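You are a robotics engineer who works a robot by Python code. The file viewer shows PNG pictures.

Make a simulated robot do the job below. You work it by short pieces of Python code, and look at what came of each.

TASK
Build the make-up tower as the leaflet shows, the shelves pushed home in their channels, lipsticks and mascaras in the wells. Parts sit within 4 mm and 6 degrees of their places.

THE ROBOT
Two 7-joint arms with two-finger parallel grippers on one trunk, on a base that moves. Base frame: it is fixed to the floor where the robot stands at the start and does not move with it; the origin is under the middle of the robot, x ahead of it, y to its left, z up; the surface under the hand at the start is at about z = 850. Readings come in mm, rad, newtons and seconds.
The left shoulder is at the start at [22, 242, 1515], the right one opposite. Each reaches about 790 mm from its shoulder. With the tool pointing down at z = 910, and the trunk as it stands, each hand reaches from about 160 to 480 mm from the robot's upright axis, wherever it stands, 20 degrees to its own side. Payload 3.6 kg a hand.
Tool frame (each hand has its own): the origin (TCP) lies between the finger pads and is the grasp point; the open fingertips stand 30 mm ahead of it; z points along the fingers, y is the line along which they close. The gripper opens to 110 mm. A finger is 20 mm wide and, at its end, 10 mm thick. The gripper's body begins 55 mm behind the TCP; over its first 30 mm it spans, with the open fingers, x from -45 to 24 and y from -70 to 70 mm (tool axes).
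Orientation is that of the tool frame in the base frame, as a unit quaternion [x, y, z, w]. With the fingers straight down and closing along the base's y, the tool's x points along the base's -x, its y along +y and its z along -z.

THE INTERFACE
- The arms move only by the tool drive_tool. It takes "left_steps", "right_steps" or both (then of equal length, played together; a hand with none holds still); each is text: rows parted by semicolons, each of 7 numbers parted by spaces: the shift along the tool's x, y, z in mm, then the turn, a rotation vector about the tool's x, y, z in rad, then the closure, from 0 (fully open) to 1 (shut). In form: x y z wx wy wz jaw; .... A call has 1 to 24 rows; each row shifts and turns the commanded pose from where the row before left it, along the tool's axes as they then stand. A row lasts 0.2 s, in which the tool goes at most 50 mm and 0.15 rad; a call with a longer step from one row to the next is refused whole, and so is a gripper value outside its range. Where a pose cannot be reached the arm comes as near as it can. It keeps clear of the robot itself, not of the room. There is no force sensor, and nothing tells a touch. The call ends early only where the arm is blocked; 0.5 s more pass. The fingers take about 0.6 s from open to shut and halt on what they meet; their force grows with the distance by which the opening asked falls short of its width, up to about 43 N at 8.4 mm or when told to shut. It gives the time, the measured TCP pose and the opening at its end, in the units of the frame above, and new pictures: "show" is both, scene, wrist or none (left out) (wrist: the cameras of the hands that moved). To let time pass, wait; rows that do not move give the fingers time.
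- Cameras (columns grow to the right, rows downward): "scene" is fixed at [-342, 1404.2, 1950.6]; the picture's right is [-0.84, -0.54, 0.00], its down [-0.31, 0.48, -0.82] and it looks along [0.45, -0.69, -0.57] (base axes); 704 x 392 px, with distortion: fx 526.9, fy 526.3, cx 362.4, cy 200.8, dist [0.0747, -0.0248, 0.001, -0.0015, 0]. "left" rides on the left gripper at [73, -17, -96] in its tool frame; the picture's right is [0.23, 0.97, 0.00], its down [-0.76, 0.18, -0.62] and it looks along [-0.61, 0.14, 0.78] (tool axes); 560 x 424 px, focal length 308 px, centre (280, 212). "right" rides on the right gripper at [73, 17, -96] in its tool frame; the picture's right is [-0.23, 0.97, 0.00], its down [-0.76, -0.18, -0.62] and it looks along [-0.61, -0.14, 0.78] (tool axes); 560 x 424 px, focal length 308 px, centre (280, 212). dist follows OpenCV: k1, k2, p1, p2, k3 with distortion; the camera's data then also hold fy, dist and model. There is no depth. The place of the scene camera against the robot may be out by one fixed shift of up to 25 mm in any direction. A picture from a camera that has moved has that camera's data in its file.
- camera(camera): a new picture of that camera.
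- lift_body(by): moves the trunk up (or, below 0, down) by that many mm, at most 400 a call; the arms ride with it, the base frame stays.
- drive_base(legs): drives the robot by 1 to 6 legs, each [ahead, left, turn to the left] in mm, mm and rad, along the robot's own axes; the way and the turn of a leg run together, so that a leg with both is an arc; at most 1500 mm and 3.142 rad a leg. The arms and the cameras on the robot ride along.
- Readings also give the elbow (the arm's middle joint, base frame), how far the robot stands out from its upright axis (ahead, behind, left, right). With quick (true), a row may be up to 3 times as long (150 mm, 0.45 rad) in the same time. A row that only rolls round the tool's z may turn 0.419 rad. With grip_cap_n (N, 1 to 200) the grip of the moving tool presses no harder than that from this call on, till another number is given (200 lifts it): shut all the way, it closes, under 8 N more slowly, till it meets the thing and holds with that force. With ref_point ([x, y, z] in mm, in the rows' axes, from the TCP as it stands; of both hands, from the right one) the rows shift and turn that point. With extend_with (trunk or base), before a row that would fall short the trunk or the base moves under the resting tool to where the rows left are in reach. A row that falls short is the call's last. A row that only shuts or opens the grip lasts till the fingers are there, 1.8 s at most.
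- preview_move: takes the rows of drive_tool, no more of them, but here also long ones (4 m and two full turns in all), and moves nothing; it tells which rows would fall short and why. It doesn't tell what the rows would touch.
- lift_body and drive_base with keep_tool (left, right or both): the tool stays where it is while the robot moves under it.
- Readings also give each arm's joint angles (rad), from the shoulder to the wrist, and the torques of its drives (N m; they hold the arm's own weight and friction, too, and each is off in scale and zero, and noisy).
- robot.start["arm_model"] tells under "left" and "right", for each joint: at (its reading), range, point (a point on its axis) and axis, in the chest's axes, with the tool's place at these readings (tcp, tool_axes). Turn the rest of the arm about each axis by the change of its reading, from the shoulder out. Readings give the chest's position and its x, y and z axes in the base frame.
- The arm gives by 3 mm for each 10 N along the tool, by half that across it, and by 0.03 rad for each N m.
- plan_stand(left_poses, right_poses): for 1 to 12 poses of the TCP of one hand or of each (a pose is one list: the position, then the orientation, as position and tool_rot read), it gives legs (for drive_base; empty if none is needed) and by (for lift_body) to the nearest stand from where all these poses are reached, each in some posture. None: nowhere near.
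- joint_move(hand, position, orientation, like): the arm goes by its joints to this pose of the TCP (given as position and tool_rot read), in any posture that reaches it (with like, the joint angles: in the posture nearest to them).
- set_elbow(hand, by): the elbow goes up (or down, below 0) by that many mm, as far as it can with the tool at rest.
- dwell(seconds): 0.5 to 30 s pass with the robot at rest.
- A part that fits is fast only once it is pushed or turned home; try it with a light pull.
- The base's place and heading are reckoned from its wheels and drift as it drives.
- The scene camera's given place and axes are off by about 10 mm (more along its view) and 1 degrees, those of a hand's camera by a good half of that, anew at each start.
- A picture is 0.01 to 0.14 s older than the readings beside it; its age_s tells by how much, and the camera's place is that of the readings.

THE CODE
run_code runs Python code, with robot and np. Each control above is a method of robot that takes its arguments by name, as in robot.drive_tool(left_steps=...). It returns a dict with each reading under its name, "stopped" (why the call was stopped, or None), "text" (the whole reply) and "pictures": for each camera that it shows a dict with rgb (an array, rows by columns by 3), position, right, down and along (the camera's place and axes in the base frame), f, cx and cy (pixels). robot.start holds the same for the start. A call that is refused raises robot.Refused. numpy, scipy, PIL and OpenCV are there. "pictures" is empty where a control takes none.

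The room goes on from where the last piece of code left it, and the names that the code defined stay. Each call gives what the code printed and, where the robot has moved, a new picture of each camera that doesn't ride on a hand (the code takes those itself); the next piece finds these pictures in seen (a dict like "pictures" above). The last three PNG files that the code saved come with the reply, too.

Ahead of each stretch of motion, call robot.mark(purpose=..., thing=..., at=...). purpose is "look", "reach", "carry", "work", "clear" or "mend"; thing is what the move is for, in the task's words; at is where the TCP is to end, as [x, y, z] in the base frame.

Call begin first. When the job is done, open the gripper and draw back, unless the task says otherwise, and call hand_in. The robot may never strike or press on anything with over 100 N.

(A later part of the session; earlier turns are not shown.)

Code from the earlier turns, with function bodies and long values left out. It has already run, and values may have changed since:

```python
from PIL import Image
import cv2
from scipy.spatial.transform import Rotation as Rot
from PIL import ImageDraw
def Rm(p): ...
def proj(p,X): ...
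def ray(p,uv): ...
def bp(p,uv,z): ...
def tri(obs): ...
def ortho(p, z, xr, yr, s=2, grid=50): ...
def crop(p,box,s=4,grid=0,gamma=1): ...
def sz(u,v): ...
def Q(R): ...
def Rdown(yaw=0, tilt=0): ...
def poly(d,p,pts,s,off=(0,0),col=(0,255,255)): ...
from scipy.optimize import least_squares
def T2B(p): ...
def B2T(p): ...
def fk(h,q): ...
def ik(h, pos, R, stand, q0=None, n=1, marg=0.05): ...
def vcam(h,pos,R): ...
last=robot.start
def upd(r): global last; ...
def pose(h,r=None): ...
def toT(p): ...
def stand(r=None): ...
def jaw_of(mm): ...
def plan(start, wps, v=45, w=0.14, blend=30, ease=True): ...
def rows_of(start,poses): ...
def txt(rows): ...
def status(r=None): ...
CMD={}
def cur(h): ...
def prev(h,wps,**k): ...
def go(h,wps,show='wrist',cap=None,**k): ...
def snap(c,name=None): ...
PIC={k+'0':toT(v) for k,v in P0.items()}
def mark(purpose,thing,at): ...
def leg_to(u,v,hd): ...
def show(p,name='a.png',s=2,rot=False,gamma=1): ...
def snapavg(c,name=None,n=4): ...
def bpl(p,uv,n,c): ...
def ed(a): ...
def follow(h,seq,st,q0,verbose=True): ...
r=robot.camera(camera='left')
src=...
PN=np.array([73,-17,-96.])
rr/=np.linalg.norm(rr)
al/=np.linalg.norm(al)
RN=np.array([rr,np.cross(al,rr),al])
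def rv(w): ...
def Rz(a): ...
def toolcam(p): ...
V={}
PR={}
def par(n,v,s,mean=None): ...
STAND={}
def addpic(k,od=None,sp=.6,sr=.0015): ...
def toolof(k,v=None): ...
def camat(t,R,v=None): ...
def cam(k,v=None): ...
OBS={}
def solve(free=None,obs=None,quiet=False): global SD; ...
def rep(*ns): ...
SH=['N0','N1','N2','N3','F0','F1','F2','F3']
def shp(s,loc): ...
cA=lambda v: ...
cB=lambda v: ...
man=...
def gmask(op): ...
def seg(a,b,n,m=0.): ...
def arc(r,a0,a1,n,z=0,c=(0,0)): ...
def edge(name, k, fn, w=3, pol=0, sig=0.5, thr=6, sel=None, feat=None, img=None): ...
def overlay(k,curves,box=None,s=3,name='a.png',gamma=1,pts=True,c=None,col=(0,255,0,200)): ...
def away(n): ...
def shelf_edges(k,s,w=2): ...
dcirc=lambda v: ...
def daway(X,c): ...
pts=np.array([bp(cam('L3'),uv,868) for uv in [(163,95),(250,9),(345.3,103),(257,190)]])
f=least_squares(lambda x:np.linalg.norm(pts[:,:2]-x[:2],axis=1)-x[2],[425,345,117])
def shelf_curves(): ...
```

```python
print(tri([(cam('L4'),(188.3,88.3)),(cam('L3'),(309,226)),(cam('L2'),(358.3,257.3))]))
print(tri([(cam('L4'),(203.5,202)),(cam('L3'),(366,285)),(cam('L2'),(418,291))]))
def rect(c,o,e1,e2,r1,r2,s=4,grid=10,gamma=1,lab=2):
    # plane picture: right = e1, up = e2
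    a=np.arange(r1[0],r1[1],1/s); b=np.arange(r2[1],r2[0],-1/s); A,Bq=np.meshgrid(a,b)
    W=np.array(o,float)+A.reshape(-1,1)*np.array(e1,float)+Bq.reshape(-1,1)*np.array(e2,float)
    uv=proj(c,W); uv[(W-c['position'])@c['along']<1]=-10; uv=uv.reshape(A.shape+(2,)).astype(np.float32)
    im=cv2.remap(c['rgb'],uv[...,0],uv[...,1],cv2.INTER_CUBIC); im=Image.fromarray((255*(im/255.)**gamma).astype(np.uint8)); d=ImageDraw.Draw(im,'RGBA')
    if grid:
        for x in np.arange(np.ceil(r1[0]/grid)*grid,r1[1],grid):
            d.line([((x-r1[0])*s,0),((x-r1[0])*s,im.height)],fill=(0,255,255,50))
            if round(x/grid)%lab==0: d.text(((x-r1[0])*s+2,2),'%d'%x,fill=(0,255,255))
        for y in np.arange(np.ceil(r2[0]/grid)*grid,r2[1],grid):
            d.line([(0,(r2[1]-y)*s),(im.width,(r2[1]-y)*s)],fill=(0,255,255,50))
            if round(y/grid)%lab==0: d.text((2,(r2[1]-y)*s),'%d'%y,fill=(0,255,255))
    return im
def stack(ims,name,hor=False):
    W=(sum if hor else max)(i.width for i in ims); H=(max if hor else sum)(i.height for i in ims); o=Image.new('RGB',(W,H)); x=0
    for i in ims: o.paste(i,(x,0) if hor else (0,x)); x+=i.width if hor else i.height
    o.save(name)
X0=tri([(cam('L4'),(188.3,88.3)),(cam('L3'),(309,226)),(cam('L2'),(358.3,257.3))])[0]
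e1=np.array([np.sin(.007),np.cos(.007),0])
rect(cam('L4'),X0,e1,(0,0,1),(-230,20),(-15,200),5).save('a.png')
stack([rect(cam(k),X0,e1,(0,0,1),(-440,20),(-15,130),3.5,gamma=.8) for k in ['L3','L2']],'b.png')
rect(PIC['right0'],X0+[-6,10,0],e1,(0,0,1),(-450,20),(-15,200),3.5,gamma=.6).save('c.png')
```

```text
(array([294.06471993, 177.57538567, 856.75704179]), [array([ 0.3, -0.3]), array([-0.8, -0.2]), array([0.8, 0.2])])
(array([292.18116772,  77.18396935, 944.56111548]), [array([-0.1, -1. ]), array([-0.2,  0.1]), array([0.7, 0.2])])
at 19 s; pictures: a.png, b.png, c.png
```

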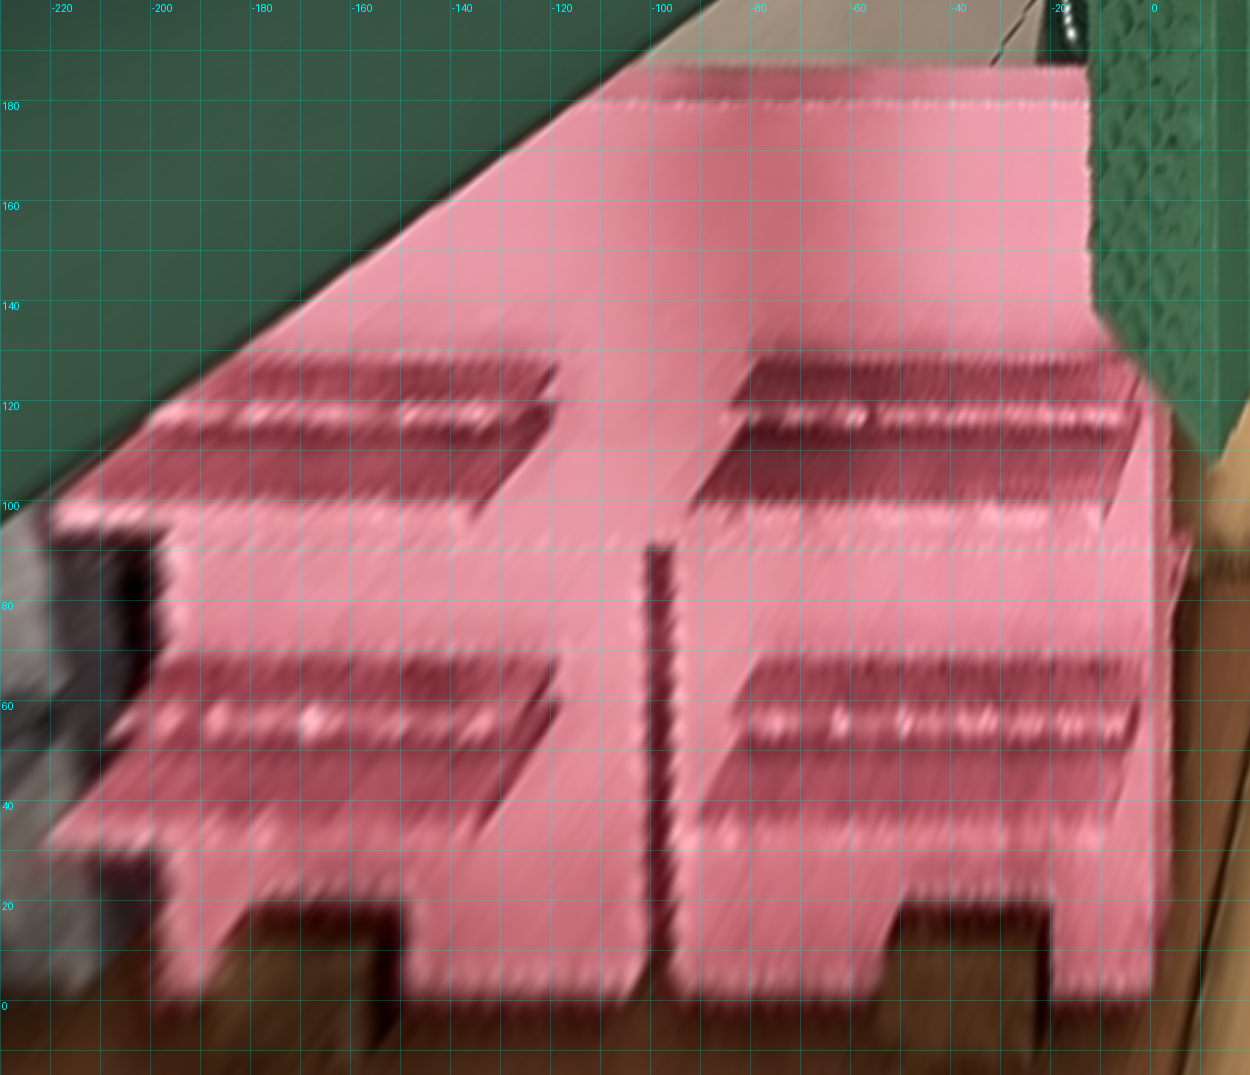

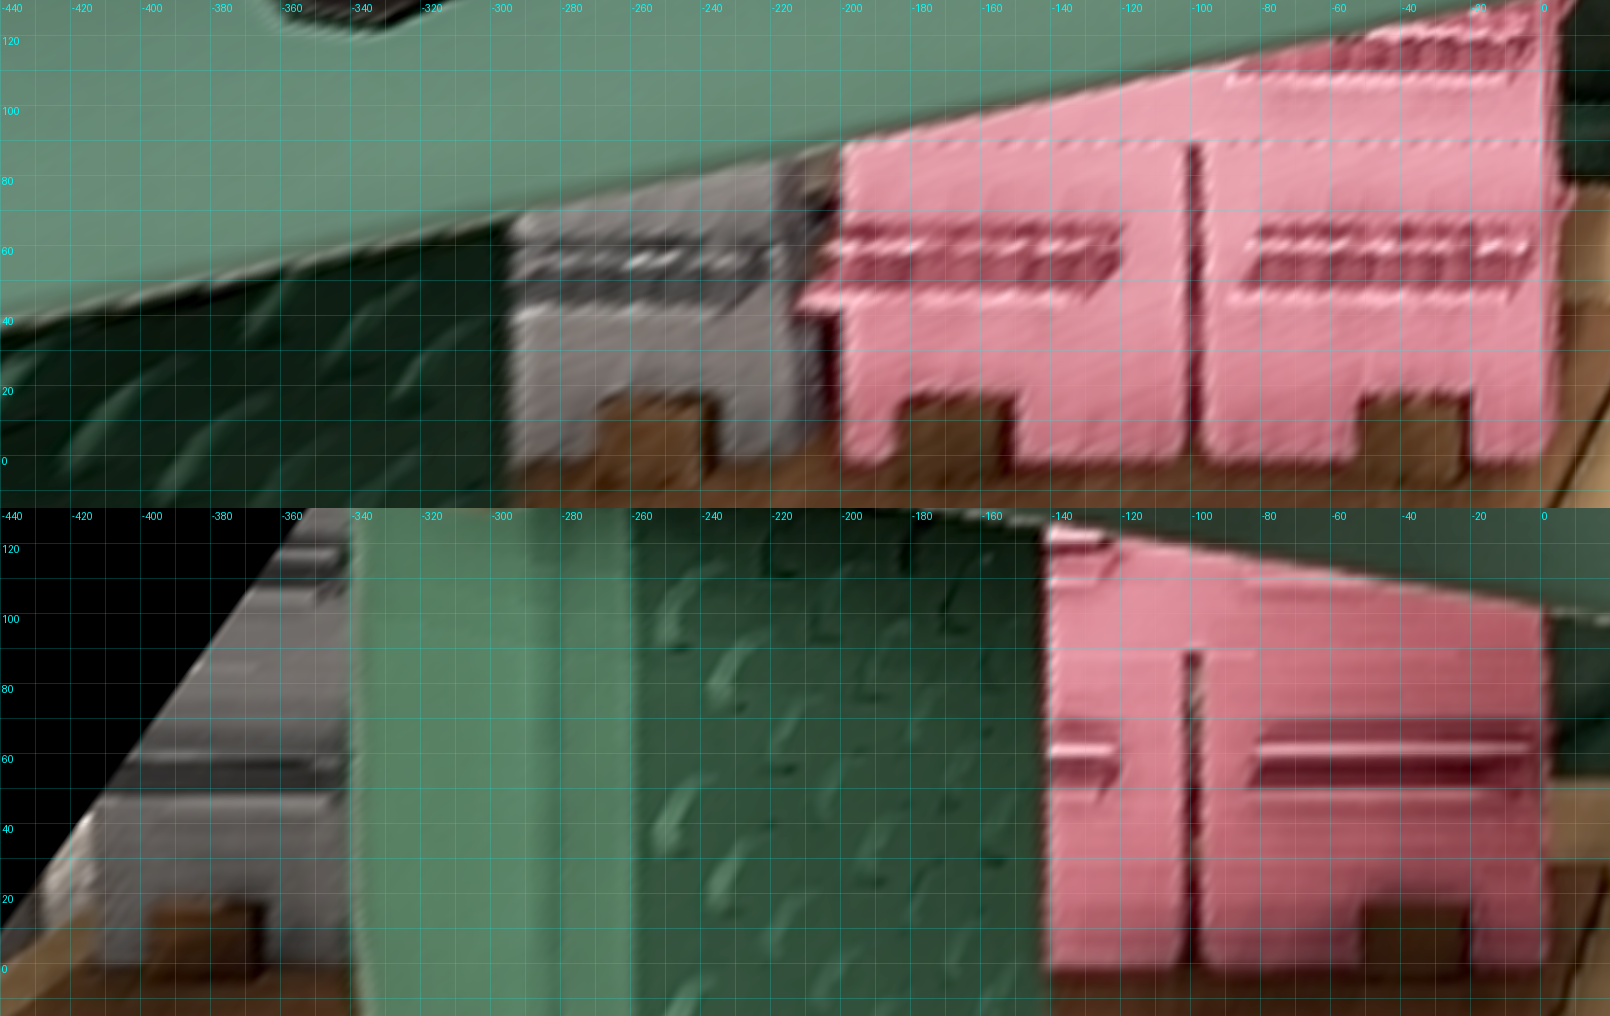

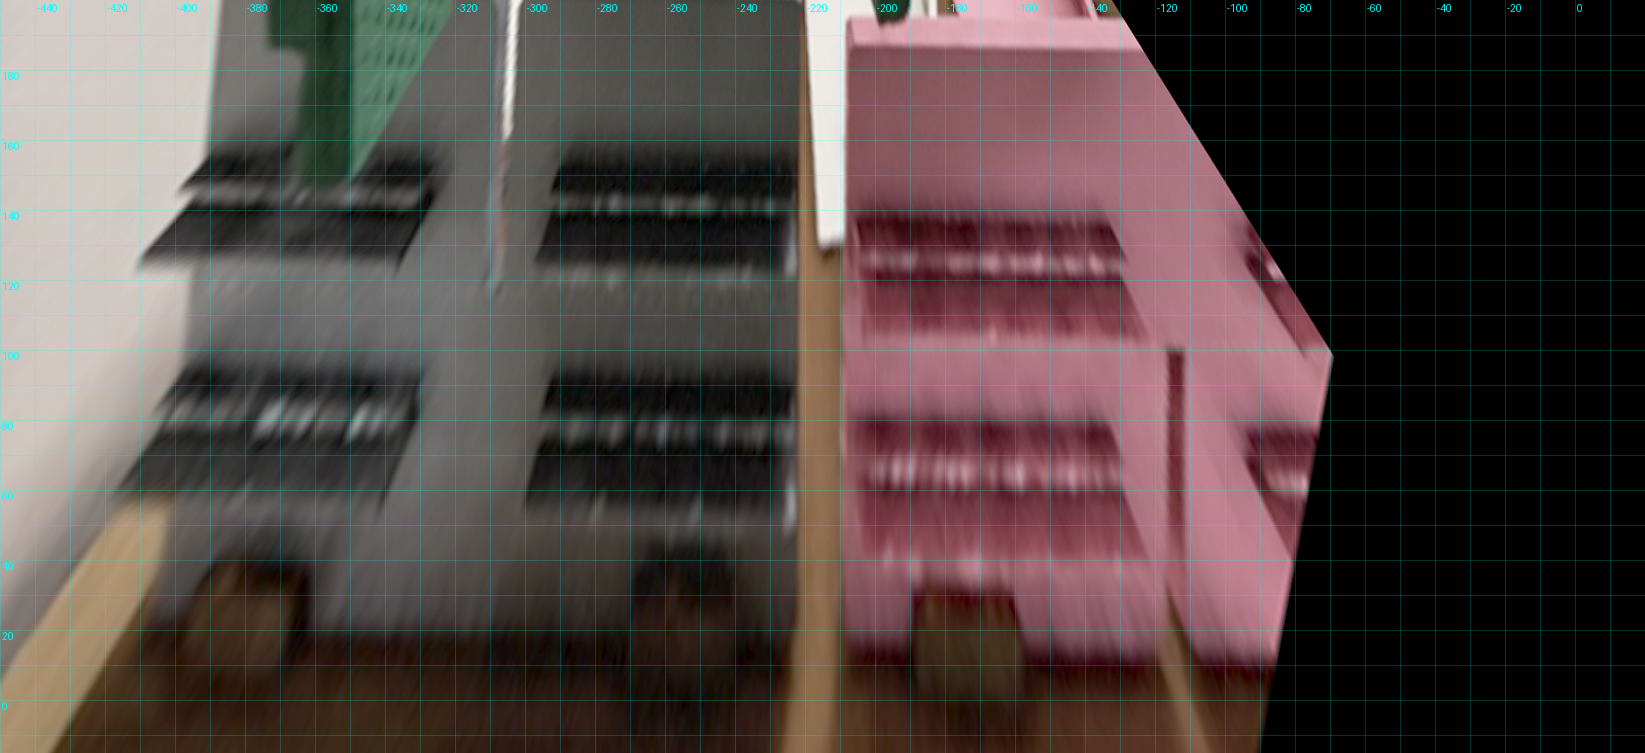

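```python
mark('reach','dark wall',(289,-117,1024))
prev('left',[((289,-117,1095),Rdown(-90.4),jaw_of(60))])
r=go('left',[((289,-117,1095),Rdown(-90.4),jaw_of(60))],show=None); status()
def pic(k,n=3,**kw):
    p=snapavg('left',k,n); p['cmd']=CMD.get('left'); p['q']=last['left_joint angles']; p['tq']=last['left_joint torques']; addpic(k,**kw); return p
p=pic('L5'); show(p,'a.png',3,gamma=.7)
```

```text
9 rows: every row is in reach
left [ 288.2 -115.9 1096.7] z [ 0.004  0.001 -1.   ] y [ 1.    -0.006  0.004] open 59.9 q [ 0.14  0.12 -0.52  1.88  1.18 -2.51  0.81] elbow [ 234.  161. 1212.]
right [  25.6 -234.2 1180.5] z [ 0.  0. -1.] y [0.73  0.683 0.   ] open 110.0 q [ 0.71  0.77 -1.3   2.41  1.67 -2.18  2.26] elbow [-216. -392. 1336.]
stand [ -23.2   43.7  -46.9 1514.9] stopped None t 21.5
at 21 s; pictures: scene, a.png
```

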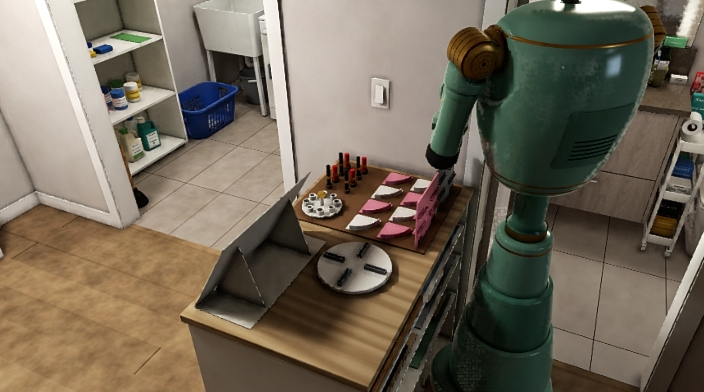

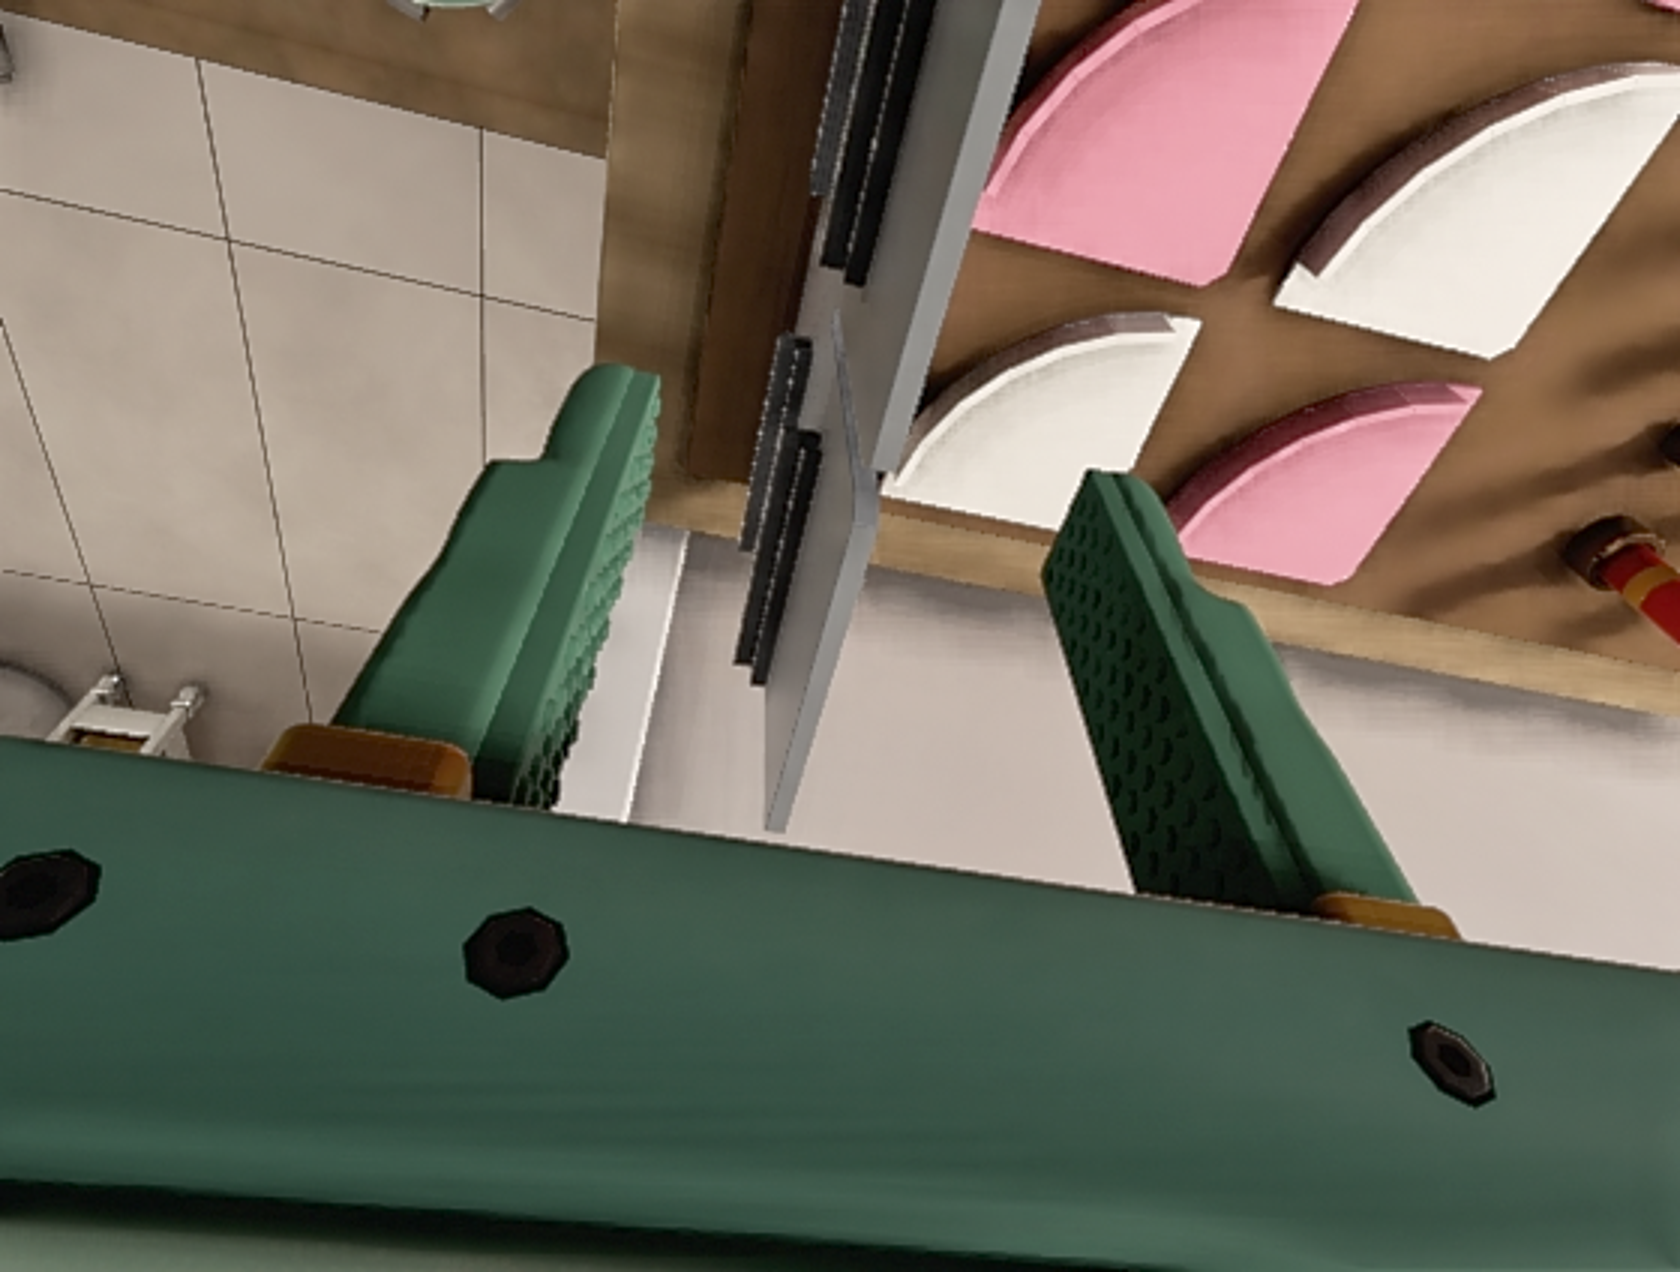

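```python
par('wd',[200,180,6],[1.5,1.5,1])            # width,height,thickness
par('rib',[60,8.5,70,4,60,20,98],[3,2,3,2,1,2,2])  # ledge top, ledge depth, upper rib top, its depth, pitch, x0, x1
par('zm',853.5,2)
par('dark',[289,-137,0,np.pi/2-.007,0,0],[8,8,.2,.03,.01,.002]); par('pink',[290,77.5,0,np.pi/2-.007,0,0],[8,8,.2,.03,.01,.002])
def body(n,loc,zname=None):
    def f(v):
        a=v[n]; R=Rz(a[3])@rv([a[4],a[5],0]); z=0 if zname is None else zname(v)
        return np.array(loc(v),float).reshape(-1,3)@R.T+[a[0],a[1],a[2]+z]
    return f
zm=lambda v:v['zm'][0]
def wall_lines(v,slot='top',sides=(1,-1)):
    W,H,T=v['wd']; h1,d1,h2,d2,pt,x0,x1=v['rib']; L=[]
    for s in sides:
        y=s*T/2; L.append([[-W/2,y,0],[W/2,y,0],[W/2,y,H],[-W/2,y,H],[-W/2,y,0]])
        z=H if slot=='top' else 0; L.append([[-3.4,y,z],[-3.4,y,H/2],[3.4,y,H/2],[3.4,y,z]])
        for e in (1,-1):
            for lv in (0,pt):
                for h,d in ((h1,d1),(h2,d2)): L.append([[e*x0,y,h+lv],[e*x0,y+s*d,h+lv],[e*x1,y+s*d,h+lv],[e*x1,y,h+lv]])
    return L
def wall_curves(n,slot,zname=zm,sides=(1,-1)): return [body(n,lambda v,l=l:l,zname)(V) for l in wall_lines(V,slot,sides)]
def mp(name,k,fn,uv,s=.6): OBS[name+'@'+k]=(k,fn,np.array(uv,float).reshape(-1,2),None,s)
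mp('dk','L5',body('dark',lambda v:[[-v['wd'][0]/2,v['wd'][2]/2,v['wd'][1]],[-v['wd'][0]/2,-v['wd'][2]/2,v['wd'][1]]],zm),[(255.2,275.8),(260.8,276.5)])
def ribpt(e,end,which,lv,s):
    return lambda v:[e*v['rib'][5+end],s*(v['wd'][2]/2+v['rib'][1+2*which]),v['rib'][2*which]+lv*v['rib'][4]]
for i,(a,uv) in enumerate([((1,0,1,1,1),(281.8,93.8)),((1,0,0,1,1),(273.2,87.5)),((-1,1,1,1,1),(249.8,227.5)),((-1,1,0,1,1),(244.5,220.5))]): mp('dkr%d'%i,'L5',body('dark',ribpt(*a),zm),uv,.8)
for k,uv in [('L4',(188.3,88.3)),('L3',(309,226)),('L2',(358.3,257.3))]: mp('pk0',k,body('pink',lambda v:[v['wd'][0]/2,-v['wd'][2]/2,0],zm),uv,1)
for k,uv in [('L4',(203.5,202)),('L3',(366,285)),('L2',(418,291))]: mp('pk1',k,body('pink',lambda v:[0,-v['wd'][2]/2,v['wd'][1]/2],zm),uv,1)
for i,(a,uv) in enumerate([((1,0,0,1,-1),(199,200.5)),((1,0,1,1,-1),(193,206.5)),((1,0,0,0,-1),(209,170)),((1,0,1,0,-1),(204,174.5)),((-1,0,0,1,-1),(212.5,228)),((-1,0,0,0,-1),(220,196.5)),((1,1,0,1,-1),(168,130)),((1,1,0,0,-1),(184,105.5))]): mp('pkr%d'%i,'L4',body('pink',ribpt(*a),zm),uv,1)
for s in ['N2','N3','F2','F3']: shelf_edges('L5',s,3)
solve()
def topedge(n,s,x0,x1,zname=zm,N=14): return body(n,lambda v:seg([x0,s*v['wd'][2]/2,v['wd'][1]],[x1,s*v['wd'][2]/2,v['wd'][1]],N),zname)
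def ribedge(n,e,which,lv,s,zname=zm,N=10): return body(n,lambda v:seg(ribpt(e,0,which,lv,s)(v),ribpt(e,1,which,lv,s)(v),N,.1),zname)
for it in range(2):
    edge('dkt1','L5',topedge('dark',-1,10,70),3); edge('dkt2','L5',topedge('dark',-1,-95,-15),3); edge('dkt3','L5',topedge('dark',1,10,70),2,thr=3)
    edge('pkt1','L4',topedge('pink',1,5,80),3)
    for e in(1,-1): edge('dkl%d'%e,'L5',ribedge('dark',e,0,0,1),2)
    solve()
rep('ext','zs','zm','wd','rib','dark','pink','n_L5','disc')
overlay('L5',wall_curves('dark','top',sides=(1,))+shelf_curves(),(180,0,420,290),5,'a.png',gamma=.6)
overlay('L4',wall_curves('pink','bot',sides=(-1,))+wall_curves('dark','top',sides=(-1,)),(120,70,300,290),6,'b.png')
```

```text
iters 10 n 732 rms 0.49 med 0.2
iters 6 n 782 rms 0.5 med 0.2
iters 5 n 799 rms 0.57 med 0.19
ext [-9.6235, -1.96, 9.3872, -0.0071, -0.0067, -0.0003] +- [0.341, 0.278, 0.48, 0.001, 0.001, 0.002]
zs [858.195] +- [0.861]
zm [853.277] +- [1.313]
wd [199.074, 179.482, 4.954] +- [1.27, 1.062, 0.096]
rib [58.726, 9.599, 68.598, 6.752, 59.898, 20.273, 98.38] +- [1.297, 0.579, 1.335, 0.493, 0.796, 0.508, 0.751]
dark [296.369, -136.432, -0.002, 1.559, 0.003, -0.0] +- [1.065, 1.064, 0.199, 0.002, 0.005, 0.002]
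pink [287.836, 77.55, -0.001, 1.56, 0.001, -0.0] +- [1.115, 1.11, 0.199, 0.005, 0.005, 0.002]
n_L5 [0.1894, -0.4348, -0.295, -0.0005, 0.0002, -0.0007] +- [0.54, 0.529, 0.481, 0.001, 0.001, 0.001]
disc [429.211, 341.478, 865.944, 115.395] +- [0.692, 0.495, 0.949, 0.279]
at 21 s; pictures: a.png, b.png
```

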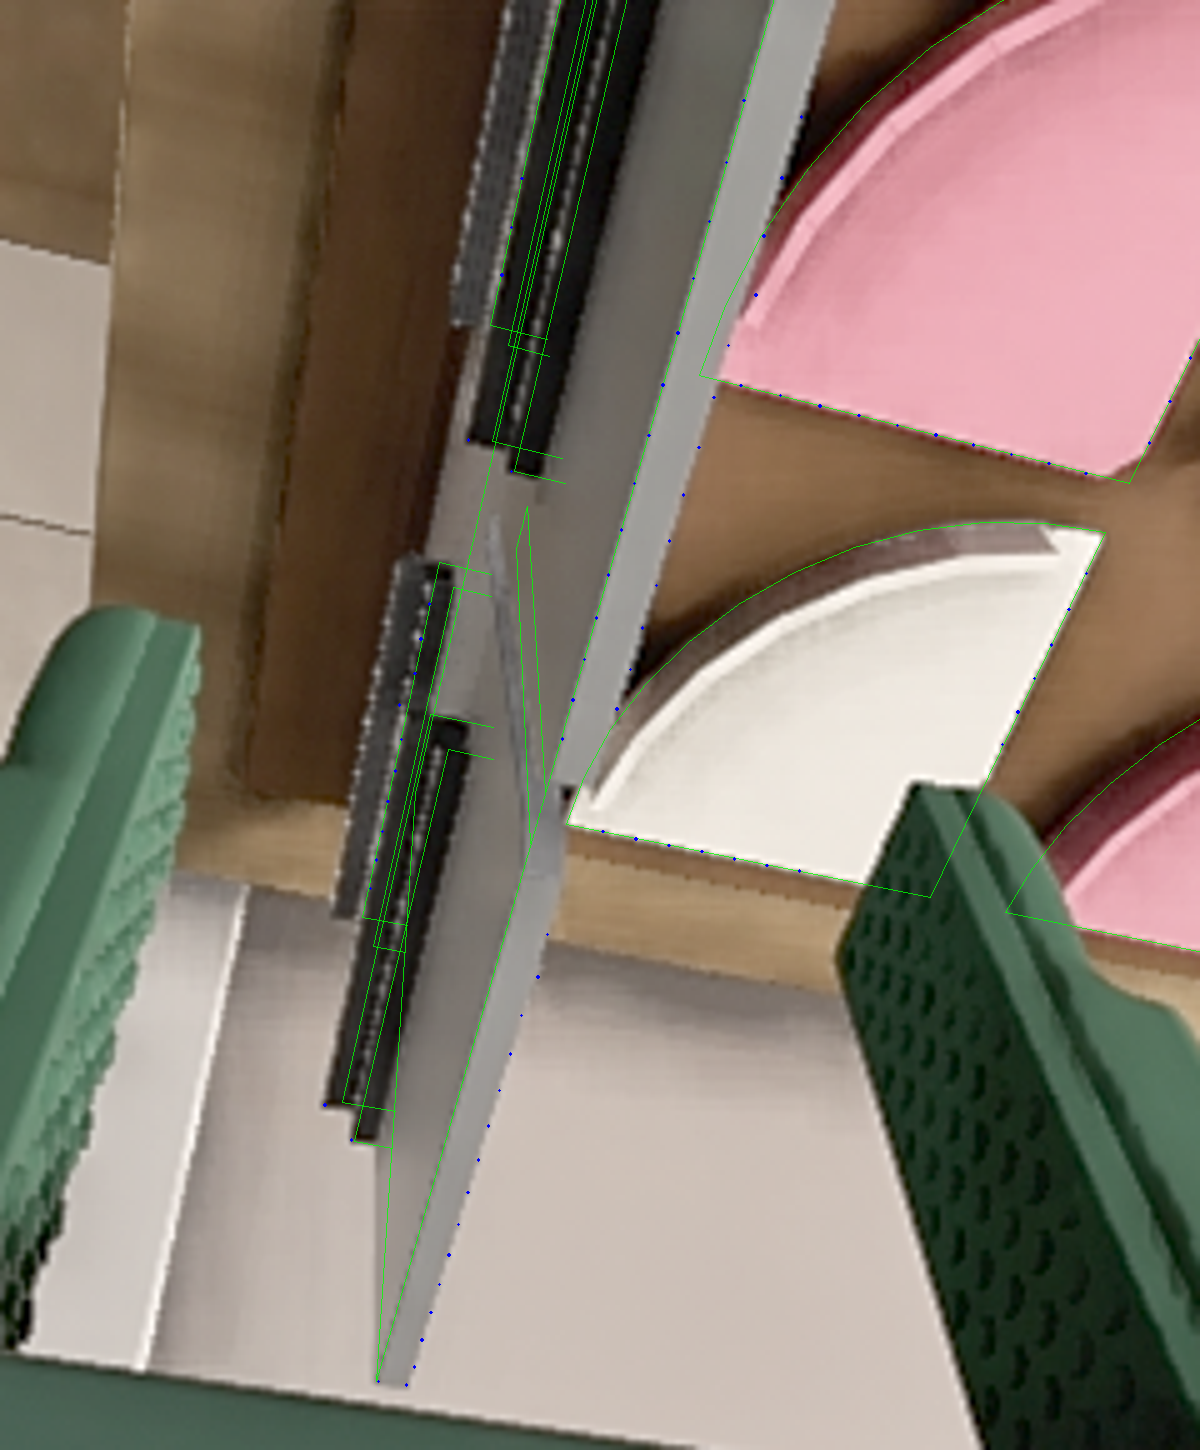

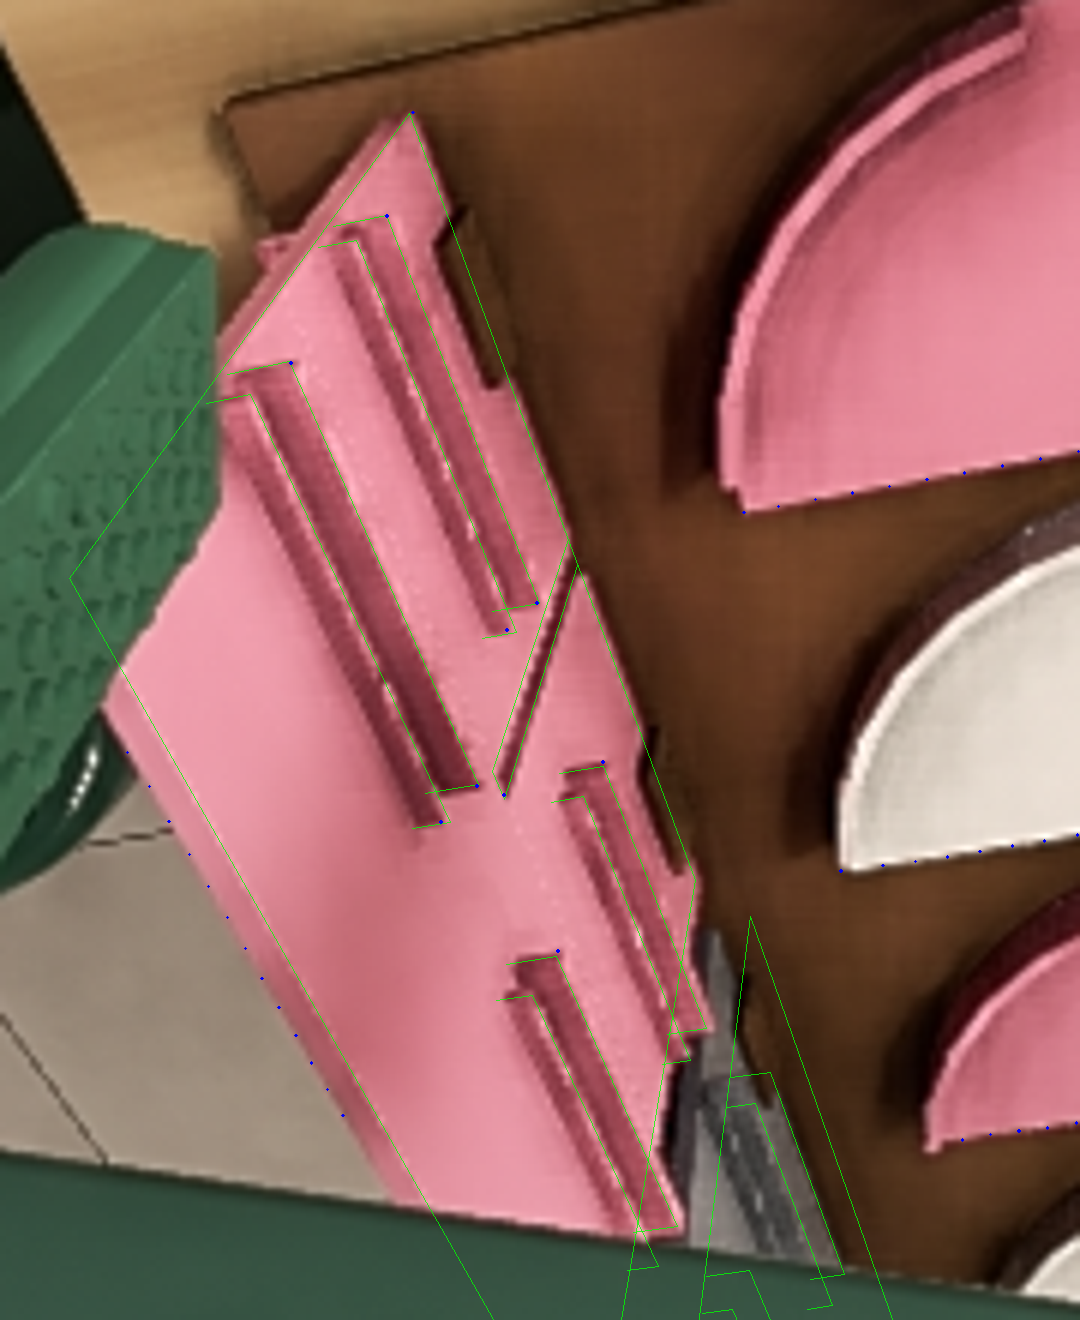

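```python
for n in ['dark','pink']: PR[n][1][4]=.06
V['dark'][0]=288; V['dark'][4]=.045
for n in list(OBS):
    if n.startswith('dkl') or n.startswith('pkt'): OBS.pop(n)
mp('dks','L5',body('dark',lambda v:[-3,v['wd'][2]/2,v['wd'][1]/2],zm),(278,104),1.5)
mp('dkb','L4',body('dark',lambda v:[v['wd'][0]/2,-v['wd'][2]/2,0],zm),(239.3,224.5),1.)
solve()
for it in range(2):
    edge('pkt1','L4',topedge('pink',1,5,80),3)
    for e in(1,-1): edge('dkl%d'%e,'L5',ribedge('dark',e,0,0,1),2)
    solve()
rep('ext','zs','zm','wd','rib','dark','pink','n_L5','disc')
overlay('L5',wall_curves('dark','top',sides=(1,))+shelf_curves(),(180,0,420,290),5,'a.png',gamma=.6)
overlay('L4',wall_curves('pink','bot',sides=(-1,))+wall_curves('dark','top',sides=(-1,)),(120,70,300,290),6,'b.png')
print(body('dark',lambda v:[[20,0,170],[0,0,180]],zm)(V))
```

```text
iters 4 n 777 rms 0.49 med 0.19
iters 4 n 805 rms 0.5 med 0.2
iters 4 n 805 rms 0.51 med 0.2
ext [-9.64, -1.9633, 9.4221, -0.0071, -0.0067, -0.0004] +- [0.34, 0.277, 0.479, 0.001, 0.001, 0.002]
zs [858.1] +- [0.849]
zm [853.813] +- [1.252]
wd [198.775, 179.531, 4.998] +- [1.23, 1.065, 0.096]
rib [58.526, 9.317, 67.458, 3.947, 60.176, 19.922, 98.331] +- [1.258, 0.508, 1.315, 0.477, 0.788, 0.484, 0.739]
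dark [284.825, -136.173, -0.002, 1.56, 0.067, -0.0] +- [0.985, 1.03, 0.199, 0.002, 0.004, 0.002]
pink [288.655, 77.828, 0.005, 1.561, -0.0, -0.0] +- [1.096, 1.072, 0.199, 0.005, 0.006, 0.002]
n_L5 [0.2297, -0.4789, -0.3277, -0.0005, 0.0003, -0.0007] +- [0.539, 0.526, 0.481, 0.001, 0.001, 0.001]
disc [429.209, 341.473, 865.88, 115.4] +- [0.692, 0.494, 0.944, 0.279]
[[ 296.43737349 -116.32887675 1023.43189115]
 [ 296.89216406 -136.33681087 1033.40564359]]
at 21 s; pictures: a.png, b.png
```

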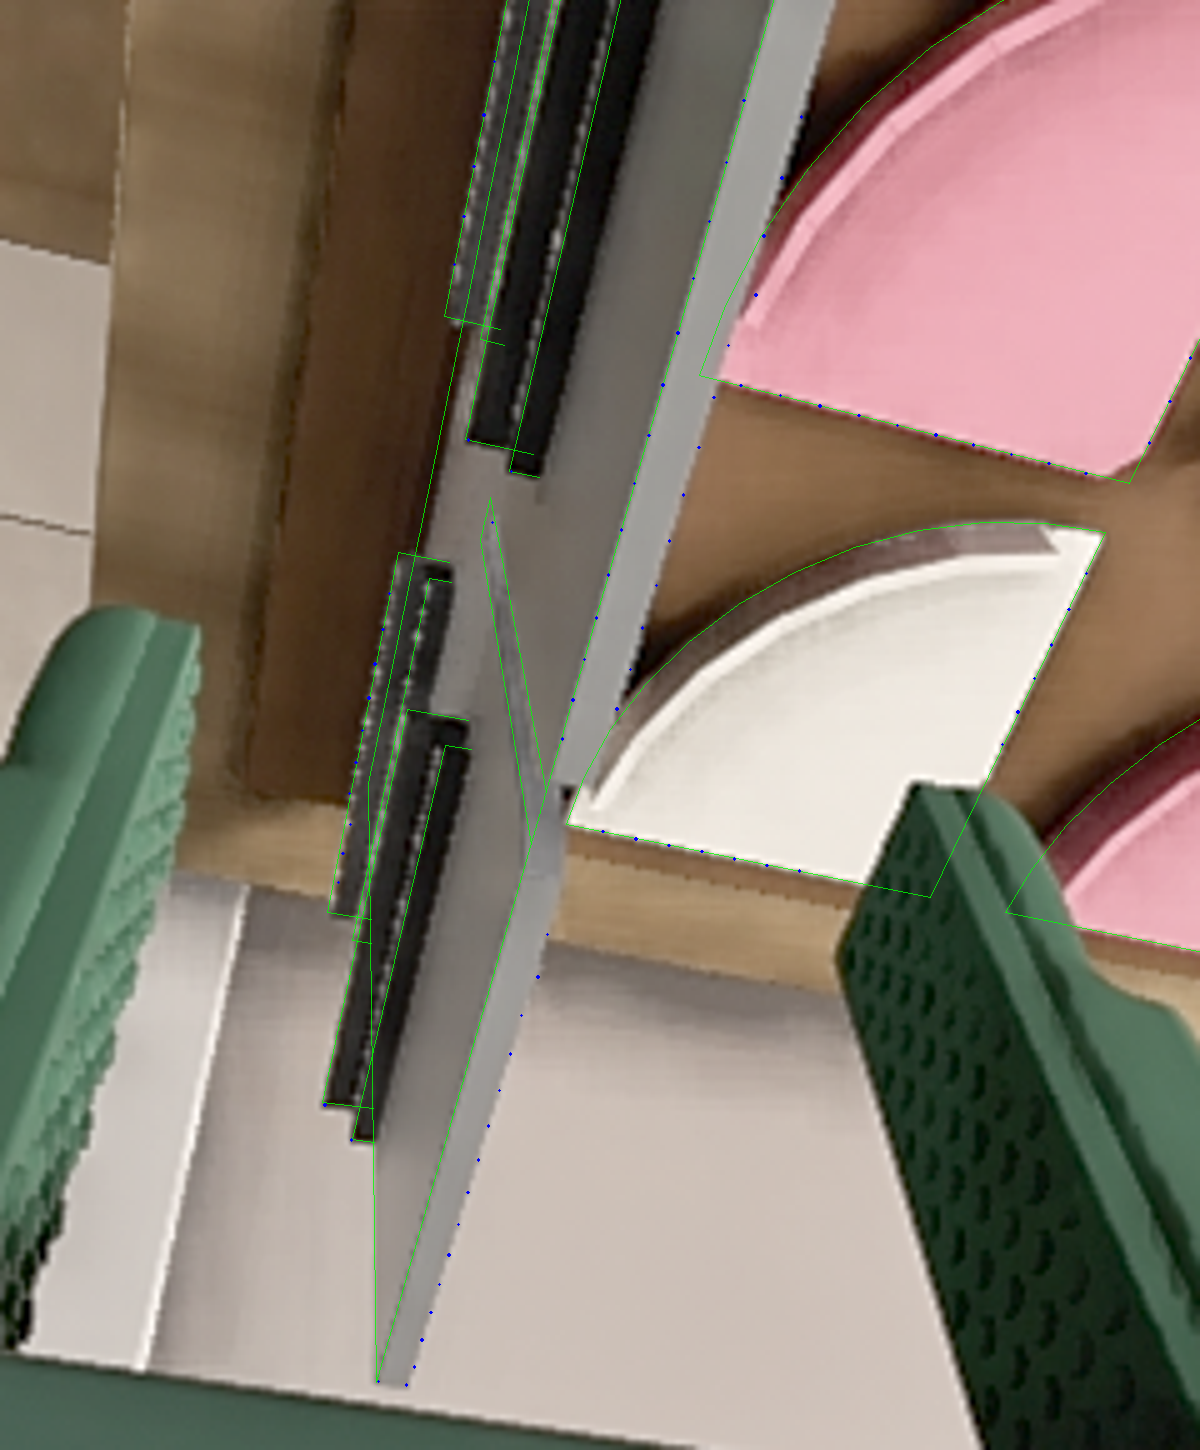

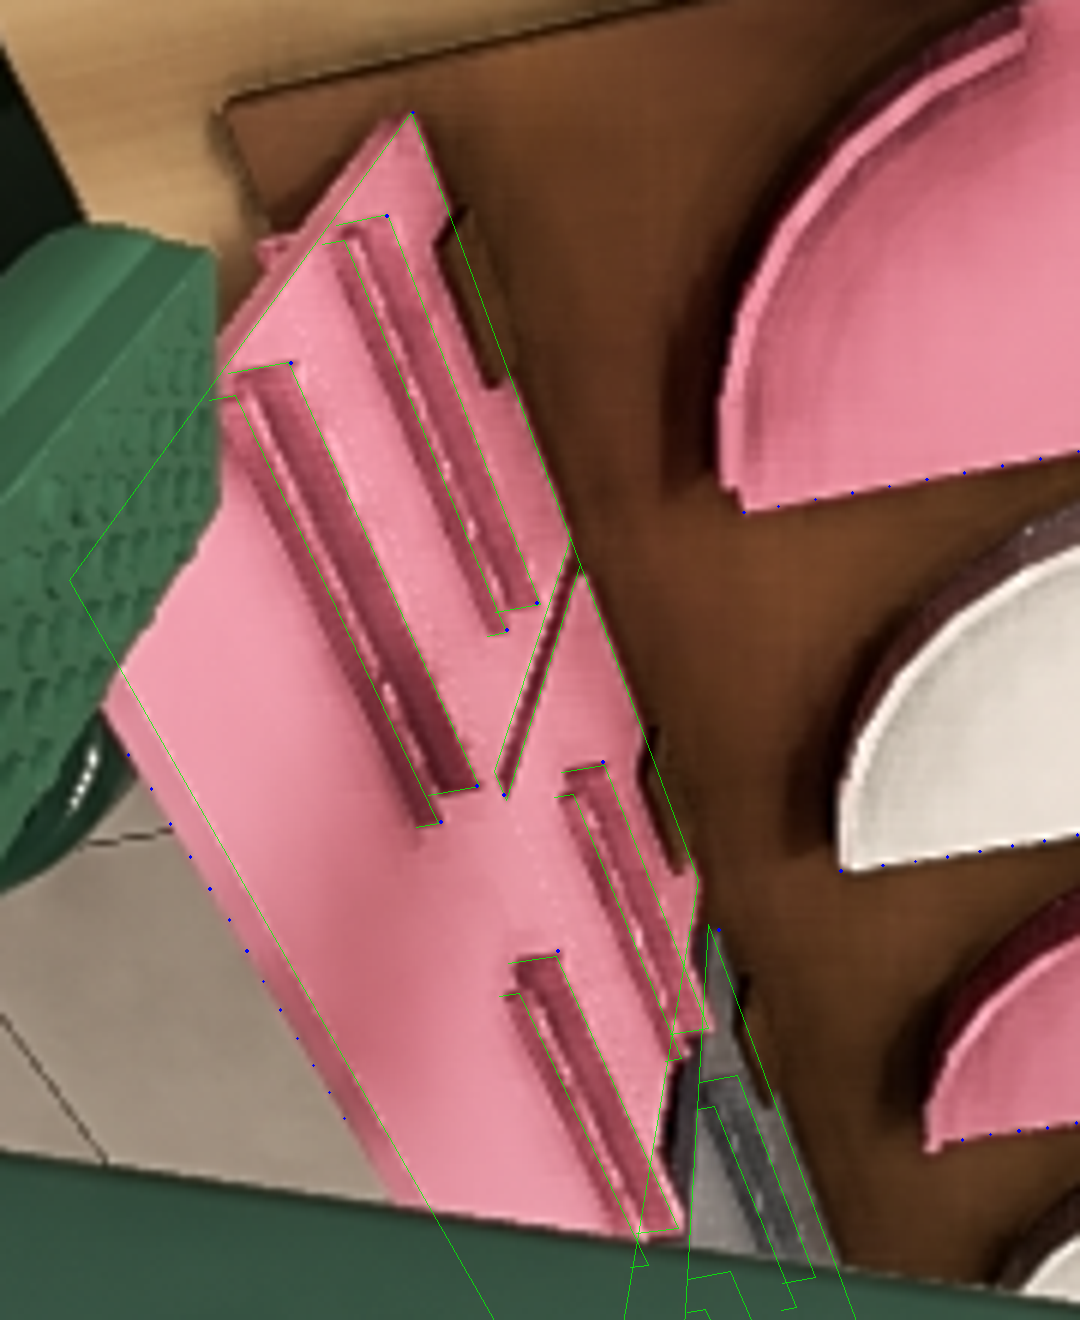

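```python
YAW=-.5
mark('reach','dark wall',(287,-116.5,1024))
r=go('left',[((287,-116.5,1024),Rdown(-90+YAW),jaw_of(42))],show=None,v=35)
r=go('left',[(None,None,1.)],show=None); status()
p=pic('L6'); show(p,'a.png',2,gamma=.7)
```

```text
left [ 286.3 -116.7 1026.3] z [ 0.002  0.004 -1.   ] y [ 1.    -0.007  0.002] open 4.5 q [ 0.15  0.19 -0.63  1.68  0.94 -2.07  0.59] elbow [ 251.  172. 1211.]
right [  25.8 -234.1 1180.5] z [ 0.  0. -1.] y [0.73  0.683 0.   ] open 110.0 q [ 0.71  0.77 -1.3   2.41  1.67 -2.18  2.26] elbow [-216. -392. 1336.]
stand [ -23.2   43.7  -46.9 1514.9] stopped None t 23.8
at 24 s; pictures: scene, a.png
```

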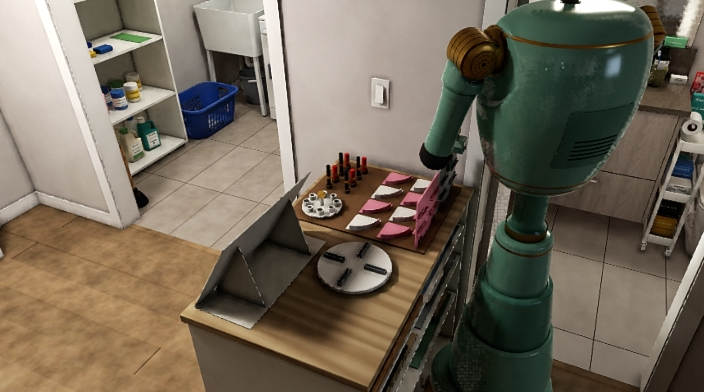

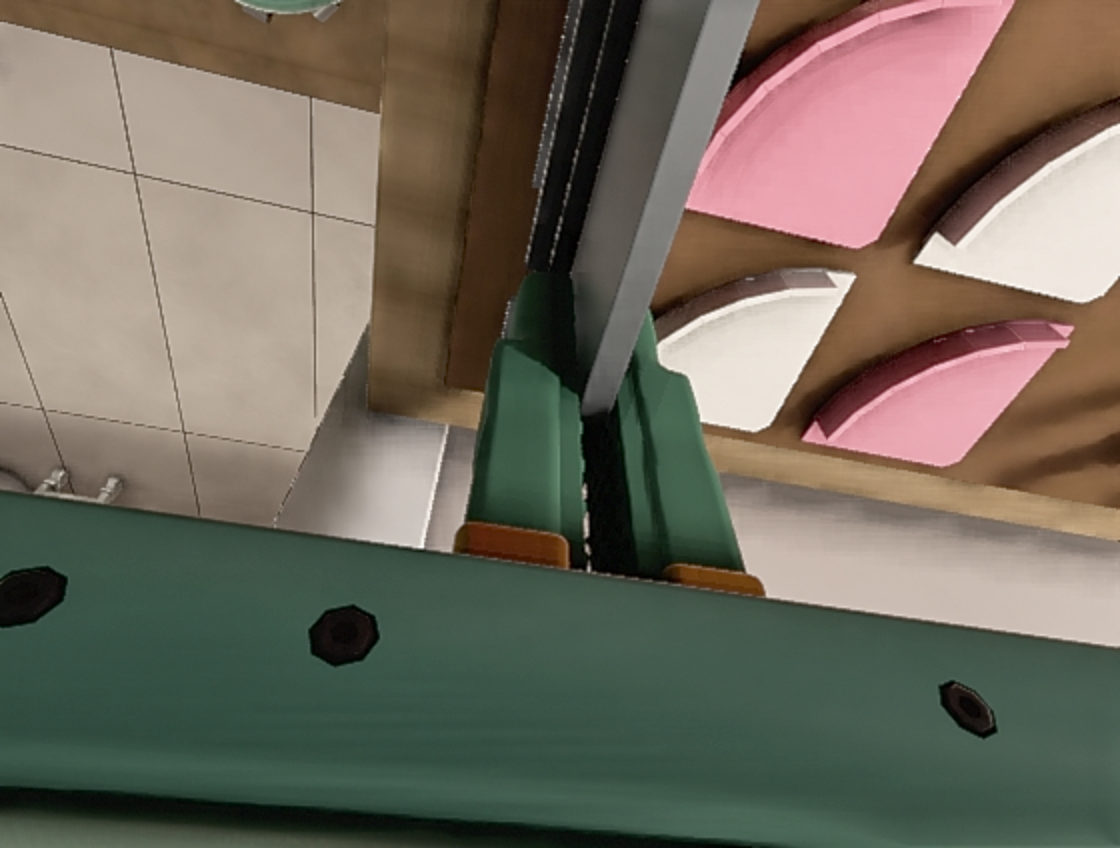

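```python
for s in ['N2','N3','F2','F3']: shelf_edges('L6',s,2)
solve(); rep('n_L6','zs')
cx,cy=V['disc'][:2]
stack([rect(cam(k),(cx,cy,878),(0,-1,0),(1,0,0),(-120,120),(-120,120),3.4,gamma=.55) for k in ['L3','left0']],'a.png',True)
stack([rect(cam(k),(cx,cy,878),(0,-1,0),(1,0,0),(-40,40),(-120,0),6,gamma=.55) for k in ['L3','LF1','L2']],'b.png',True)
```

```text
iters 4 n 865 rms 0.5 med 0.2
n_L6 [-0.0558, 0.179, -0.582, 0.0002, 0.0007, 0.0003] +- [0.45, 0.439, 0.48, 0.001, 0.001, 0.001]
zs [858.386] +- [0.774]
at 24 s; pictures: a.png, b.png
```

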